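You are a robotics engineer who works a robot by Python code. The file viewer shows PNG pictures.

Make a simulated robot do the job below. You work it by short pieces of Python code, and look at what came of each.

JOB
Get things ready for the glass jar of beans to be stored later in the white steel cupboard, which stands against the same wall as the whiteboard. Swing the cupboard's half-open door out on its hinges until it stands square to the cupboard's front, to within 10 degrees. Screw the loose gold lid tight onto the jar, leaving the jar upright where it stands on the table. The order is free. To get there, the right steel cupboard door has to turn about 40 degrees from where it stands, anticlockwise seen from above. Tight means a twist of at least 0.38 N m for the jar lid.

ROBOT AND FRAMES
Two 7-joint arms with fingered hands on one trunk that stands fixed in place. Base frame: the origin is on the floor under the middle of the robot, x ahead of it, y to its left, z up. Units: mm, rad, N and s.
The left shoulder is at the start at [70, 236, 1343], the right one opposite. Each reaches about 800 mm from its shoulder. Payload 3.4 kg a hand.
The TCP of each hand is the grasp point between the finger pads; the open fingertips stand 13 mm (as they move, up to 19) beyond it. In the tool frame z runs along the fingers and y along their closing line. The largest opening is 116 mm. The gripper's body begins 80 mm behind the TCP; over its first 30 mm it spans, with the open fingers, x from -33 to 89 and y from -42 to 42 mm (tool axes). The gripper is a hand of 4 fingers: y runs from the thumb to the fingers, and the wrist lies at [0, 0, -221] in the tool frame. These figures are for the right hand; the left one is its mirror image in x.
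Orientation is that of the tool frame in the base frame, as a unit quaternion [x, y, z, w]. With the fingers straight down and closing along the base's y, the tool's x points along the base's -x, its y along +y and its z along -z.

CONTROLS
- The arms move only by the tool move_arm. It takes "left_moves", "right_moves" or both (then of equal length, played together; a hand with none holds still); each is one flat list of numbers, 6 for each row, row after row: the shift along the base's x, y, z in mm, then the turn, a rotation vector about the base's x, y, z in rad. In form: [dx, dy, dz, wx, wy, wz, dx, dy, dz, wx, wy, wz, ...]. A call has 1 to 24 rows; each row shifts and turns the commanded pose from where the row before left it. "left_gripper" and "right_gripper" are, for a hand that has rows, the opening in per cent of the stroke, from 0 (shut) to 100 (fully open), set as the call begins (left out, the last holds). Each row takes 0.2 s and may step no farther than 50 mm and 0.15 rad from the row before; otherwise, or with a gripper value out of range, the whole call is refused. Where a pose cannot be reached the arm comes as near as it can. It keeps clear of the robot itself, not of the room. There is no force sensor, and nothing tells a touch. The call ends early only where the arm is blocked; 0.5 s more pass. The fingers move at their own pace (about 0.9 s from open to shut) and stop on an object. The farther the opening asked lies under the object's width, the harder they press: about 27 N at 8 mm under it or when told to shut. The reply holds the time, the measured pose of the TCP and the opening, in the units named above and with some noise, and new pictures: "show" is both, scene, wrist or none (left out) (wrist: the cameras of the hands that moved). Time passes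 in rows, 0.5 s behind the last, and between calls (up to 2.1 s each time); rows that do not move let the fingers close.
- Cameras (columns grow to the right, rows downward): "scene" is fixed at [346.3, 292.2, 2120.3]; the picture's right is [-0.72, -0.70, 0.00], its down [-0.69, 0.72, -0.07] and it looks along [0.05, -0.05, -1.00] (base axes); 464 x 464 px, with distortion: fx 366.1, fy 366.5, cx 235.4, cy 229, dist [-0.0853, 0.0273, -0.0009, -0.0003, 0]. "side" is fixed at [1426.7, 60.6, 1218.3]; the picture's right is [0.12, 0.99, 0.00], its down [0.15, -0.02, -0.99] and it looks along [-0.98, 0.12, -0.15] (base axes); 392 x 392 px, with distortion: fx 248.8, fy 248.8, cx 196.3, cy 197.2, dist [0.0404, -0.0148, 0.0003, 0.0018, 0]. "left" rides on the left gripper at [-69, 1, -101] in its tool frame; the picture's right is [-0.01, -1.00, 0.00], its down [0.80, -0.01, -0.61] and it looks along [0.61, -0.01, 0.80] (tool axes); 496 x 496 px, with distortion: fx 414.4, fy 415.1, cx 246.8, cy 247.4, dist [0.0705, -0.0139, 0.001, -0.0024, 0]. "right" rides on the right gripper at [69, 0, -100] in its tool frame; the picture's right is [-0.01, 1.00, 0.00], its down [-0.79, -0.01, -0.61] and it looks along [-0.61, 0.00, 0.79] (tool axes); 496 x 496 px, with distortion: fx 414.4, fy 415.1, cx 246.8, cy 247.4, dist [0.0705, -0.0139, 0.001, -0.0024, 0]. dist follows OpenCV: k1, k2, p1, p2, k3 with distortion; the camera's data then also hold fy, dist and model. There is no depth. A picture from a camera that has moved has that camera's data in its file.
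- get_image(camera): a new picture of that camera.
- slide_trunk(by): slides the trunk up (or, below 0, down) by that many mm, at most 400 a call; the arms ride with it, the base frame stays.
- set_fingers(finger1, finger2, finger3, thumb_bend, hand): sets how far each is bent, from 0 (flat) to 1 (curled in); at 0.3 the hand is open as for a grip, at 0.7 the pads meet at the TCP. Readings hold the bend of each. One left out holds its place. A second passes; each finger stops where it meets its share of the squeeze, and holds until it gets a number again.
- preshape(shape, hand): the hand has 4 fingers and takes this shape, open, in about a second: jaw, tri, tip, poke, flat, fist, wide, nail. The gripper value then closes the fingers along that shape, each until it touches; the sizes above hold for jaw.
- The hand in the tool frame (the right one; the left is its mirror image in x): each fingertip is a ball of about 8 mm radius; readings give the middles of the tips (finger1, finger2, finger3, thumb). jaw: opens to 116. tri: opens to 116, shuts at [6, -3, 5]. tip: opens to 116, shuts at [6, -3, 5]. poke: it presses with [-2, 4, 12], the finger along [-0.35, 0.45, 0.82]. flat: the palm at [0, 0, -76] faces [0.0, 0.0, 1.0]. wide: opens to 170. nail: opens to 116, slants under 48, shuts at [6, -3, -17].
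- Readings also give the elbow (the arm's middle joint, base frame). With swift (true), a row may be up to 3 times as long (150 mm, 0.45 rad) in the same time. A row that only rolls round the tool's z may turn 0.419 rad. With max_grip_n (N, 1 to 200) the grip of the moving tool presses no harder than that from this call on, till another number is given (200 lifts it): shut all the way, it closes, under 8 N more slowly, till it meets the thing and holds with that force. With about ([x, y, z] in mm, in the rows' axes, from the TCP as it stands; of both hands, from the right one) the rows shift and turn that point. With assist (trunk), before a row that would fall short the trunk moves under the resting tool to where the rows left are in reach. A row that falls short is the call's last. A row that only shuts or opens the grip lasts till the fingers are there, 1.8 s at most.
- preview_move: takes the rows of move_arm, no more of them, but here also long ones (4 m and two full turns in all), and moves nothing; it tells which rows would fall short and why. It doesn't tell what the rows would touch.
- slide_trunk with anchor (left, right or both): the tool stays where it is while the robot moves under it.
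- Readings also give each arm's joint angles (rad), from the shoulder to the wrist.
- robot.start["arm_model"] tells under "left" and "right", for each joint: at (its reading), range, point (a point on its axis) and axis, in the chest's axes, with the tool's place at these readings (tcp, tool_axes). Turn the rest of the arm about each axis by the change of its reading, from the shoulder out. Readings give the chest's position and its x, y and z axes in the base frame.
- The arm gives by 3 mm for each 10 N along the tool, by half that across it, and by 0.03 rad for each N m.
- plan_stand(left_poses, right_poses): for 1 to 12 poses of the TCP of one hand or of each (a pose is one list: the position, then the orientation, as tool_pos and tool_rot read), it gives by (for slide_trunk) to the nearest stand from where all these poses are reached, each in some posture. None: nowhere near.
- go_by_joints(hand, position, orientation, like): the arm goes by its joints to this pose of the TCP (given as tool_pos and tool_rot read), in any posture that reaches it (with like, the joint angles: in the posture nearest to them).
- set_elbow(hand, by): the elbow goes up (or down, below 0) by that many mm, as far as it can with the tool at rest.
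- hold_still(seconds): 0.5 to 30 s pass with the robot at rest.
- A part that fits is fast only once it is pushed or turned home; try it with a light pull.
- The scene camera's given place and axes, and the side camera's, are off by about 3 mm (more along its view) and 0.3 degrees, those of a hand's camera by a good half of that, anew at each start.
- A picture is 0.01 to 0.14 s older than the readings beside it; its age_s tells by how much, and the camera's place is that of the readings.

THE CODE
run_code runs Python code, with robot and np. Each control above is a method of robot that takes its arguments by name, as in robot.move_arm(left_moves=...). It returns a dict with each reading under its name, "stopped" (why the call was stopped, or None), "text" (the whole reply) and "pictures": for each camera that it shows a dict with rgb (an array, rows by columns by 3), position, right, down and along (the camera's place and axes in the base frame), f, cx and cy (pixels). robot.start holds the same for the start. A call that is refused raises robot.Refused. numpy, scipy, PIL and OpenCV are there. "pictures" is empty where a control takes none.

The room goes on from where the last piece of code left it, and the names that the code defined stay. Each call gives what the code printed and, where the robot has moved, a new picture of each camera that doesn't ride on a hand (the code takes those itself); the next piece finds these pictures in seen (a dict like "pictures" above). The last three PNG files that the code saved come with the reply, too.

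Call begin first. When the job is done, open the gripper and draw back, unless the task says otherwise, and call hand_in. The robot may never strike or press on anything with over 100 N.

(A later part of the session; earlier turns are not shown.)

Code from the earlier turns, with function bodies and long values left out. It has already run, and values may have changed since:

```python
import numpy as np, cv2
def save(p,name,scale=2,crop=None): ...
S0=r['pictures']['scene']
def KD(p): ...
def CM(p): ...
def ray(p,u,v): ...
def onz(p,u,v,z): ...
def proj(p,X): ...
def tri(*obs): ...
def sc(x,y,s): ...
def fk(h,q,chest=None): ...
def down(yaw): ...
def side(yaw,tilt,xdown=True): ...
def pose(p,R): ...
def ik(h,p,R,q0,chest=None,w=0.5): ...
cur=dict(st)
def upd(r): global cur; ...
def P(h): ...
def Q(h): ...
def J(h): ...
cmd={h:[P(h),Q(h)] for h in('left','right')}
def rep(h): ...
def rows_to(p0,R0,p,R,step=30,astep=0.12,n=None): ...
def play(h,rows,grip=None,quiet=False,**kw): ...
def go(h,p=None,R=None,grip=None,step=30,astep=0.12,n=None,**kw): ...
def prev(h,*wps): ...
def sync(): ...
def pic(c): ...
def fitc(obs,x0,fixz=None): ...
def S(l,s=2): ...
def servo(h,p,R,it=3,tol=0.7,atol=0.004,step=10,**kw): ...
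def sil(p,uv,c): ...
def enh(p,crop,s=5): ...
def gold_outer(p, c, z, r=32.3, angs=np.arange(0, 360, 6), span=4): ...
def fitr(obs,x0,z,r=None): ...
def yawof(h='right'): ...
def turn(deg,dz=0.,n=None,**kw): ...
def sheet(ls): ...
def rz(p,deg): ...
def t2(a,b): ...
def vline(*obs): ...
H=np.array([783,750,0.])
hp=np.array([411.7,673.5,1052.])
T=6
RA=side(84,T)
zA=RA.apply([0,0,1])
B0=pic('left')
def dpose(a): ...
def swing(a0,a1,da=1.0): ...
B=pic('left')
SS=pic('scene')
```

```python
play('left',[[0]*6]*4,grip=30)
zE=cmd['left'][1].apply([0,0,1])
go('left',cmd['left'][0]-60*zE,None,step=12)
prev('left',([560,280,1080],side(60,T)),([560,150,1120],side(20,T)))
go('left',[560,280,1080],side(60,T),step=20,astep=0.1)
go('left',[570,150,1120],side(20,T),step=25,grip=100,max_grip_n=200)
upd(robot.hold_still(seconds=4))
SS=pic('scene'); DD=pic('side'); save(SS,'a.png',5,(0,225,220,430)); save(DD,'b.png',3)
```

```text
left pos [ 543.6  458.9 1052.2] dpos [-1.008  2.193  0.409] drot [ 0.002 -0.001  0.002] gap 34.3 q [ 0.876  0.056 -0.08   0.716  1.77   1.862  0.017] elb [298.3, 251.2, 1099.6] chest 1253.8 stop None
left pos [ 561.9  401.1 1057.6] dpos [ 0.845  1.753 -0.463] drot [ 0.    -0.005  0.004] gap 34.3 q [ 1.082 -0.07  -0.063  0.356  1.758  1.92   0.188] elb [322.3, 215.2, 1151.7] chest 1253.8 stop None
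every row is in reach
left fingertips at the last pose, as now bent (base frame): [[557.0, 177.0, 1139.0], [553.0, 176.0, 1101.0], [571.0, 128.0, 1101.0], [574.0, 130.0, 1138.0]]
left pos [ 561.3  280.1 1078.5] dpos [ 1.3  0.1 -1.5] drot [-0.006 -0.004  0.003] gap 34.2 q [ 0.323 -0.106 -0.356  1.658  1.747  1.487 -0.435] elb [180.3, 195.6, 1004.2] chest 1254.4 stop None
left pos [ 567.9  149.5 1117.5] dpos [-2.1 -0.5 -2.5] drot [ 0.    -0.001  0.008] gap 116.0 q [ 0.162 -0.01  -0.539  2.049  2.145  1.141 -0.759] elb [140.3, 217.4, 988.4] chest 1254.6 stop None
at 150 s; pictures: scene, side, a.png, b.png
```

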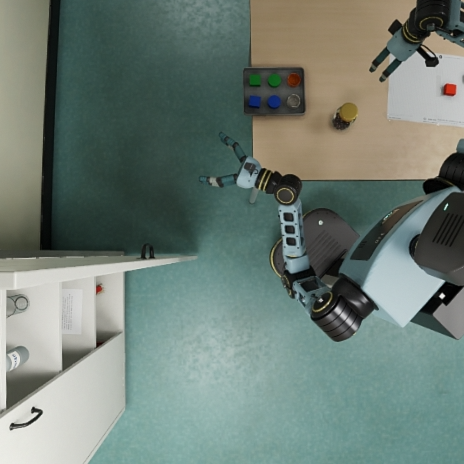

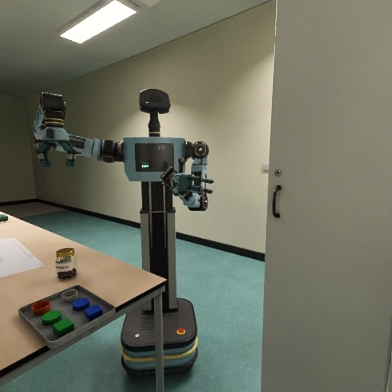

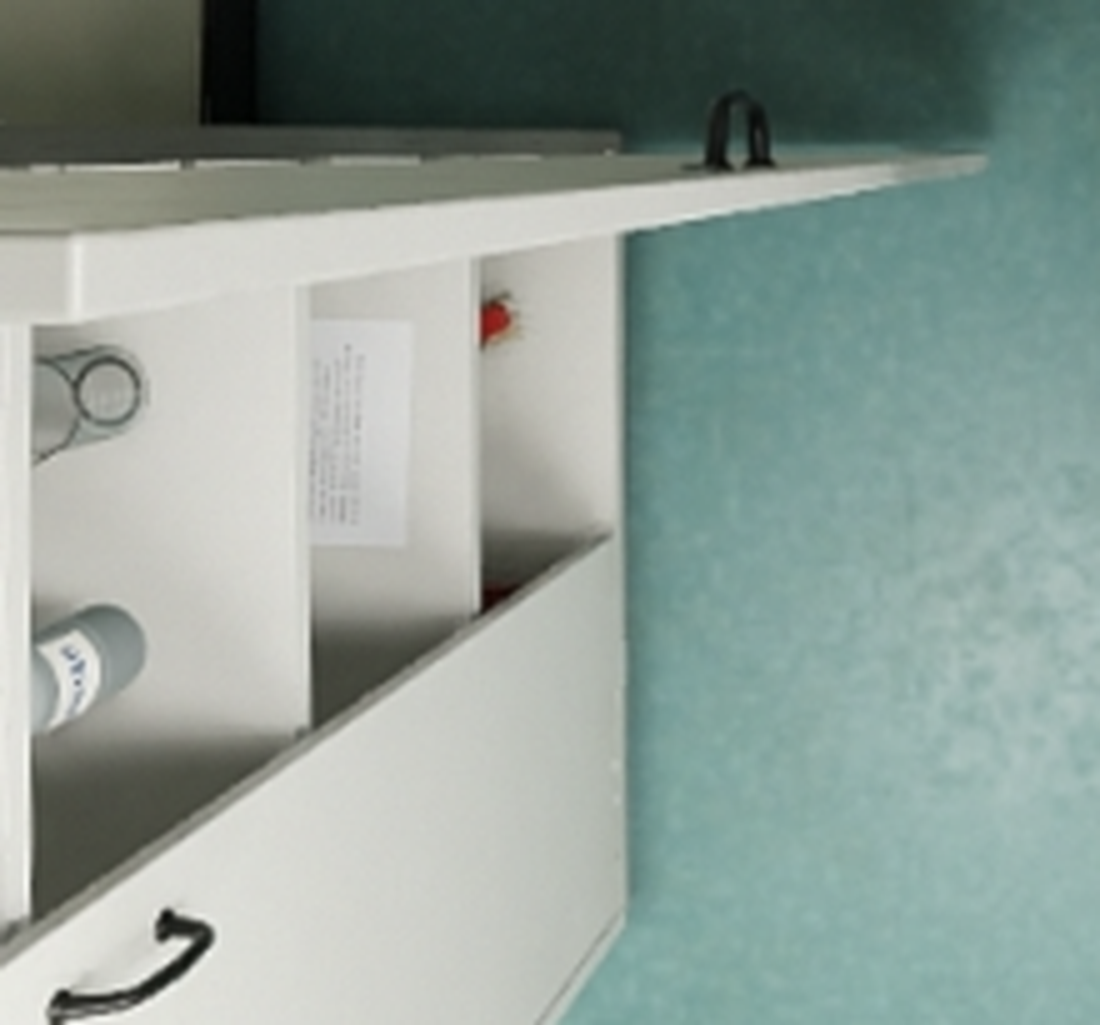

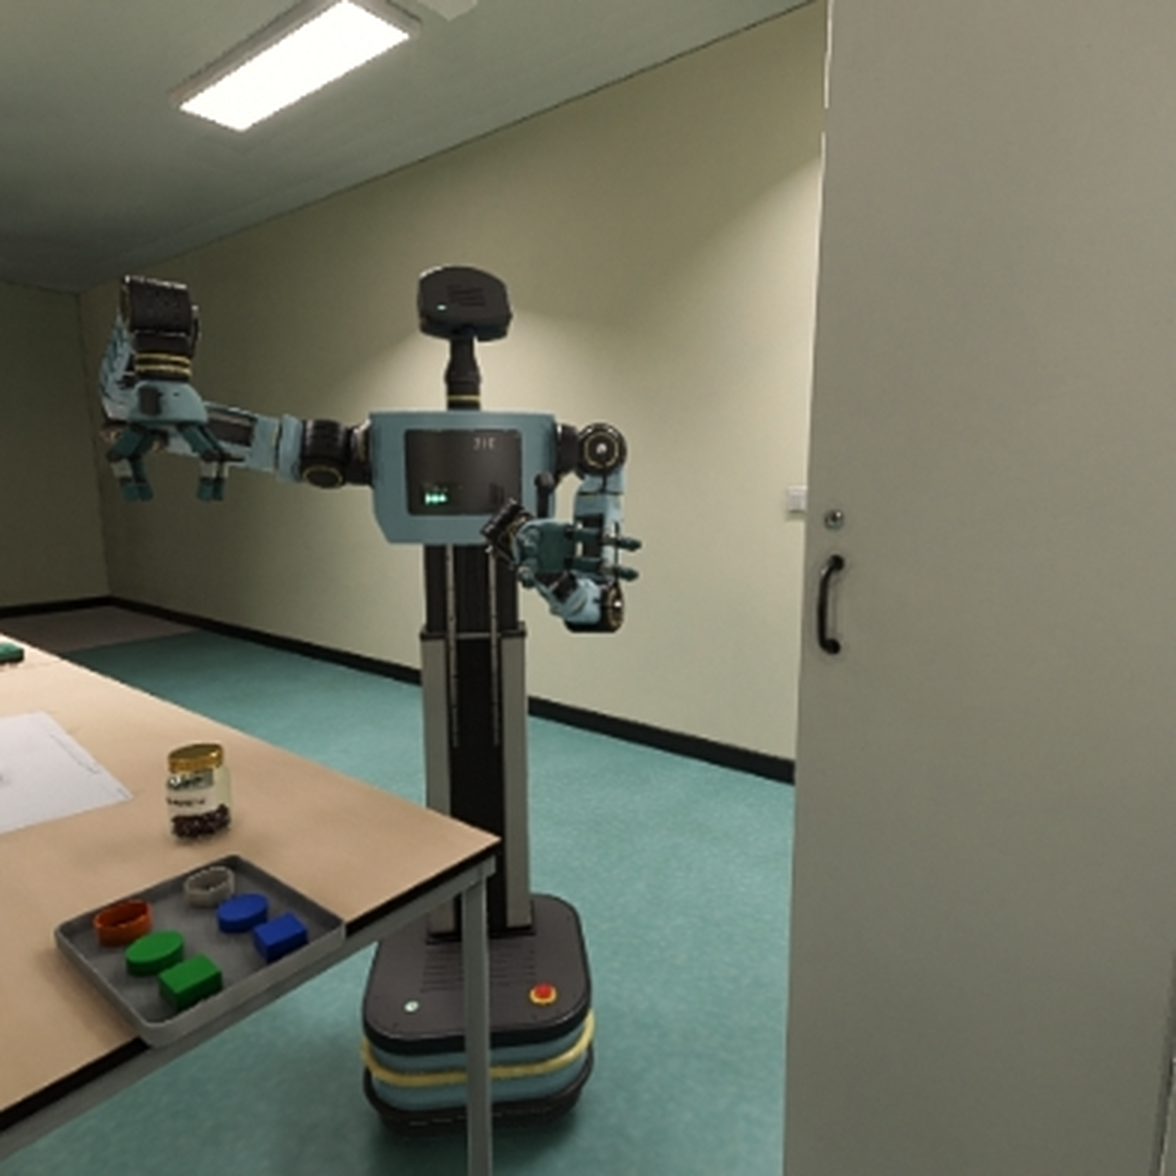

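```python
o=np.array([0,225])
hb,e=tri((SS,*(sc(714,167,5)+o)),(DD,*sc(837,562,3))); print('handle base',hb,e)
ang=np.degrees(np.arctan2(*(hb-H)[1::-1]))%360
a=onz(SS,*(sc(612,152,5)+o),60); b=onz(SS,*(sc(988,155,5)+o),60); ang2=np.degrees(np.arctan2(*(b-a)[1::-1]))%360
f0=onz(SS,*(sc(626,240,5)+o),0); f1=onz(SS,*(sc(629,915,5)+o),0); fr=np.degrees(np.arctan2(*(f1-f0)[1::-1]))%360
print('front',fr,'door',ang,ang2,'open',ang-fr,ang2-fr)
print('lid',tri((SS,*sc(872,279,2.5)),(DD,*sc(196,752,3))))
play('right',[[0]*6]*4,grip=100,max_grip_n=200)
save(np.hstack([S0['rgb'][30:200,230:464],SS['rgb'][30:200,230:464]]),'a.png',3)
```

```text
handle base [ 522.04   482.525 1109.502] [1.2, 1.2]
front 134.63201959740354 door 225.7063528276432 223.78745569868605 open 91.07433323023966 89.1554361012825
lid (array([ 406.06 , -353.21 ,  852.538]), [2.6, 2.6])
right pos [ 402.9 -353.4 1198. ] dpos [-1.4 -0.6  0.3] drot [0. 0. 0.] gap 115.6 q [ 2.227  1.3   -1.785  1.88  -1.271  1.913  2.217] elb [153.2, -489.7, 1308.6] chest 1254.6 stop None
at 152 s; pictures: scene, side, a.png
```

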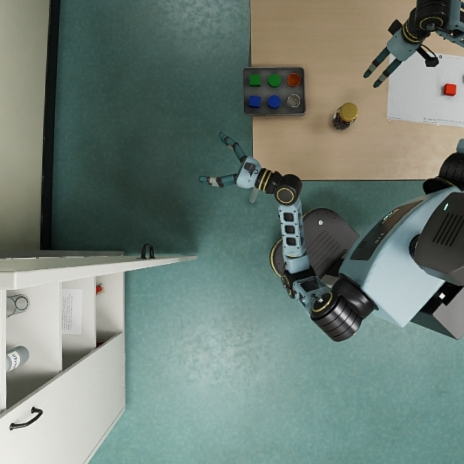

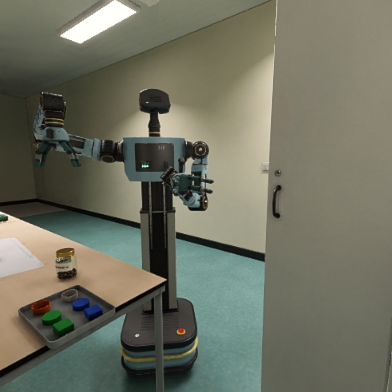

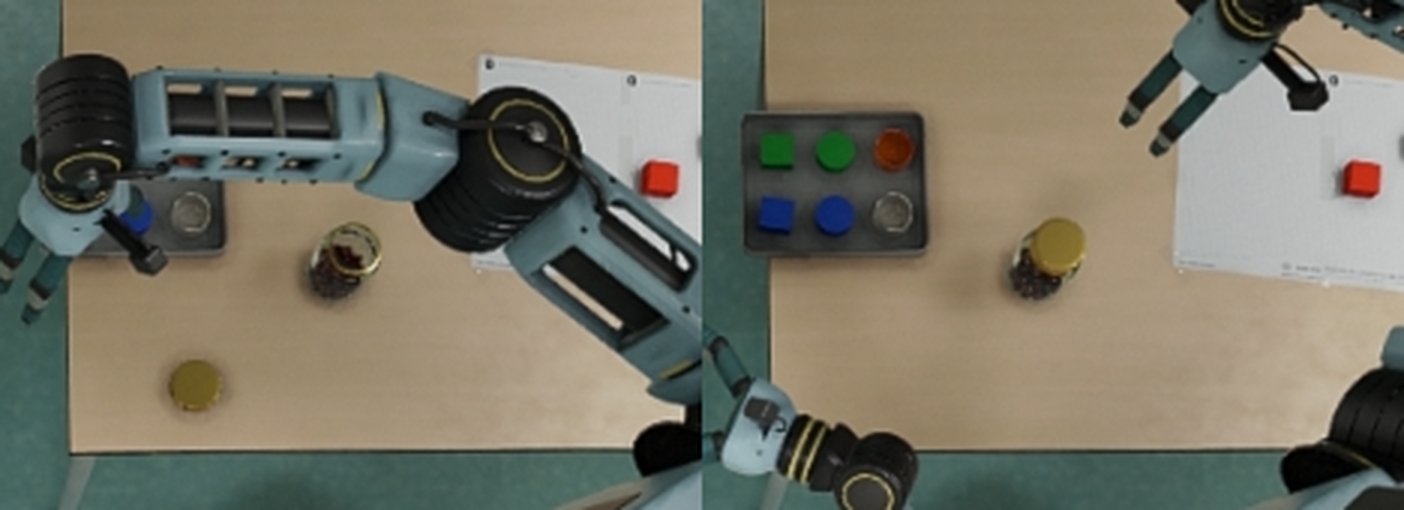

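Request:
hand_in()

```text
Handed in.
```

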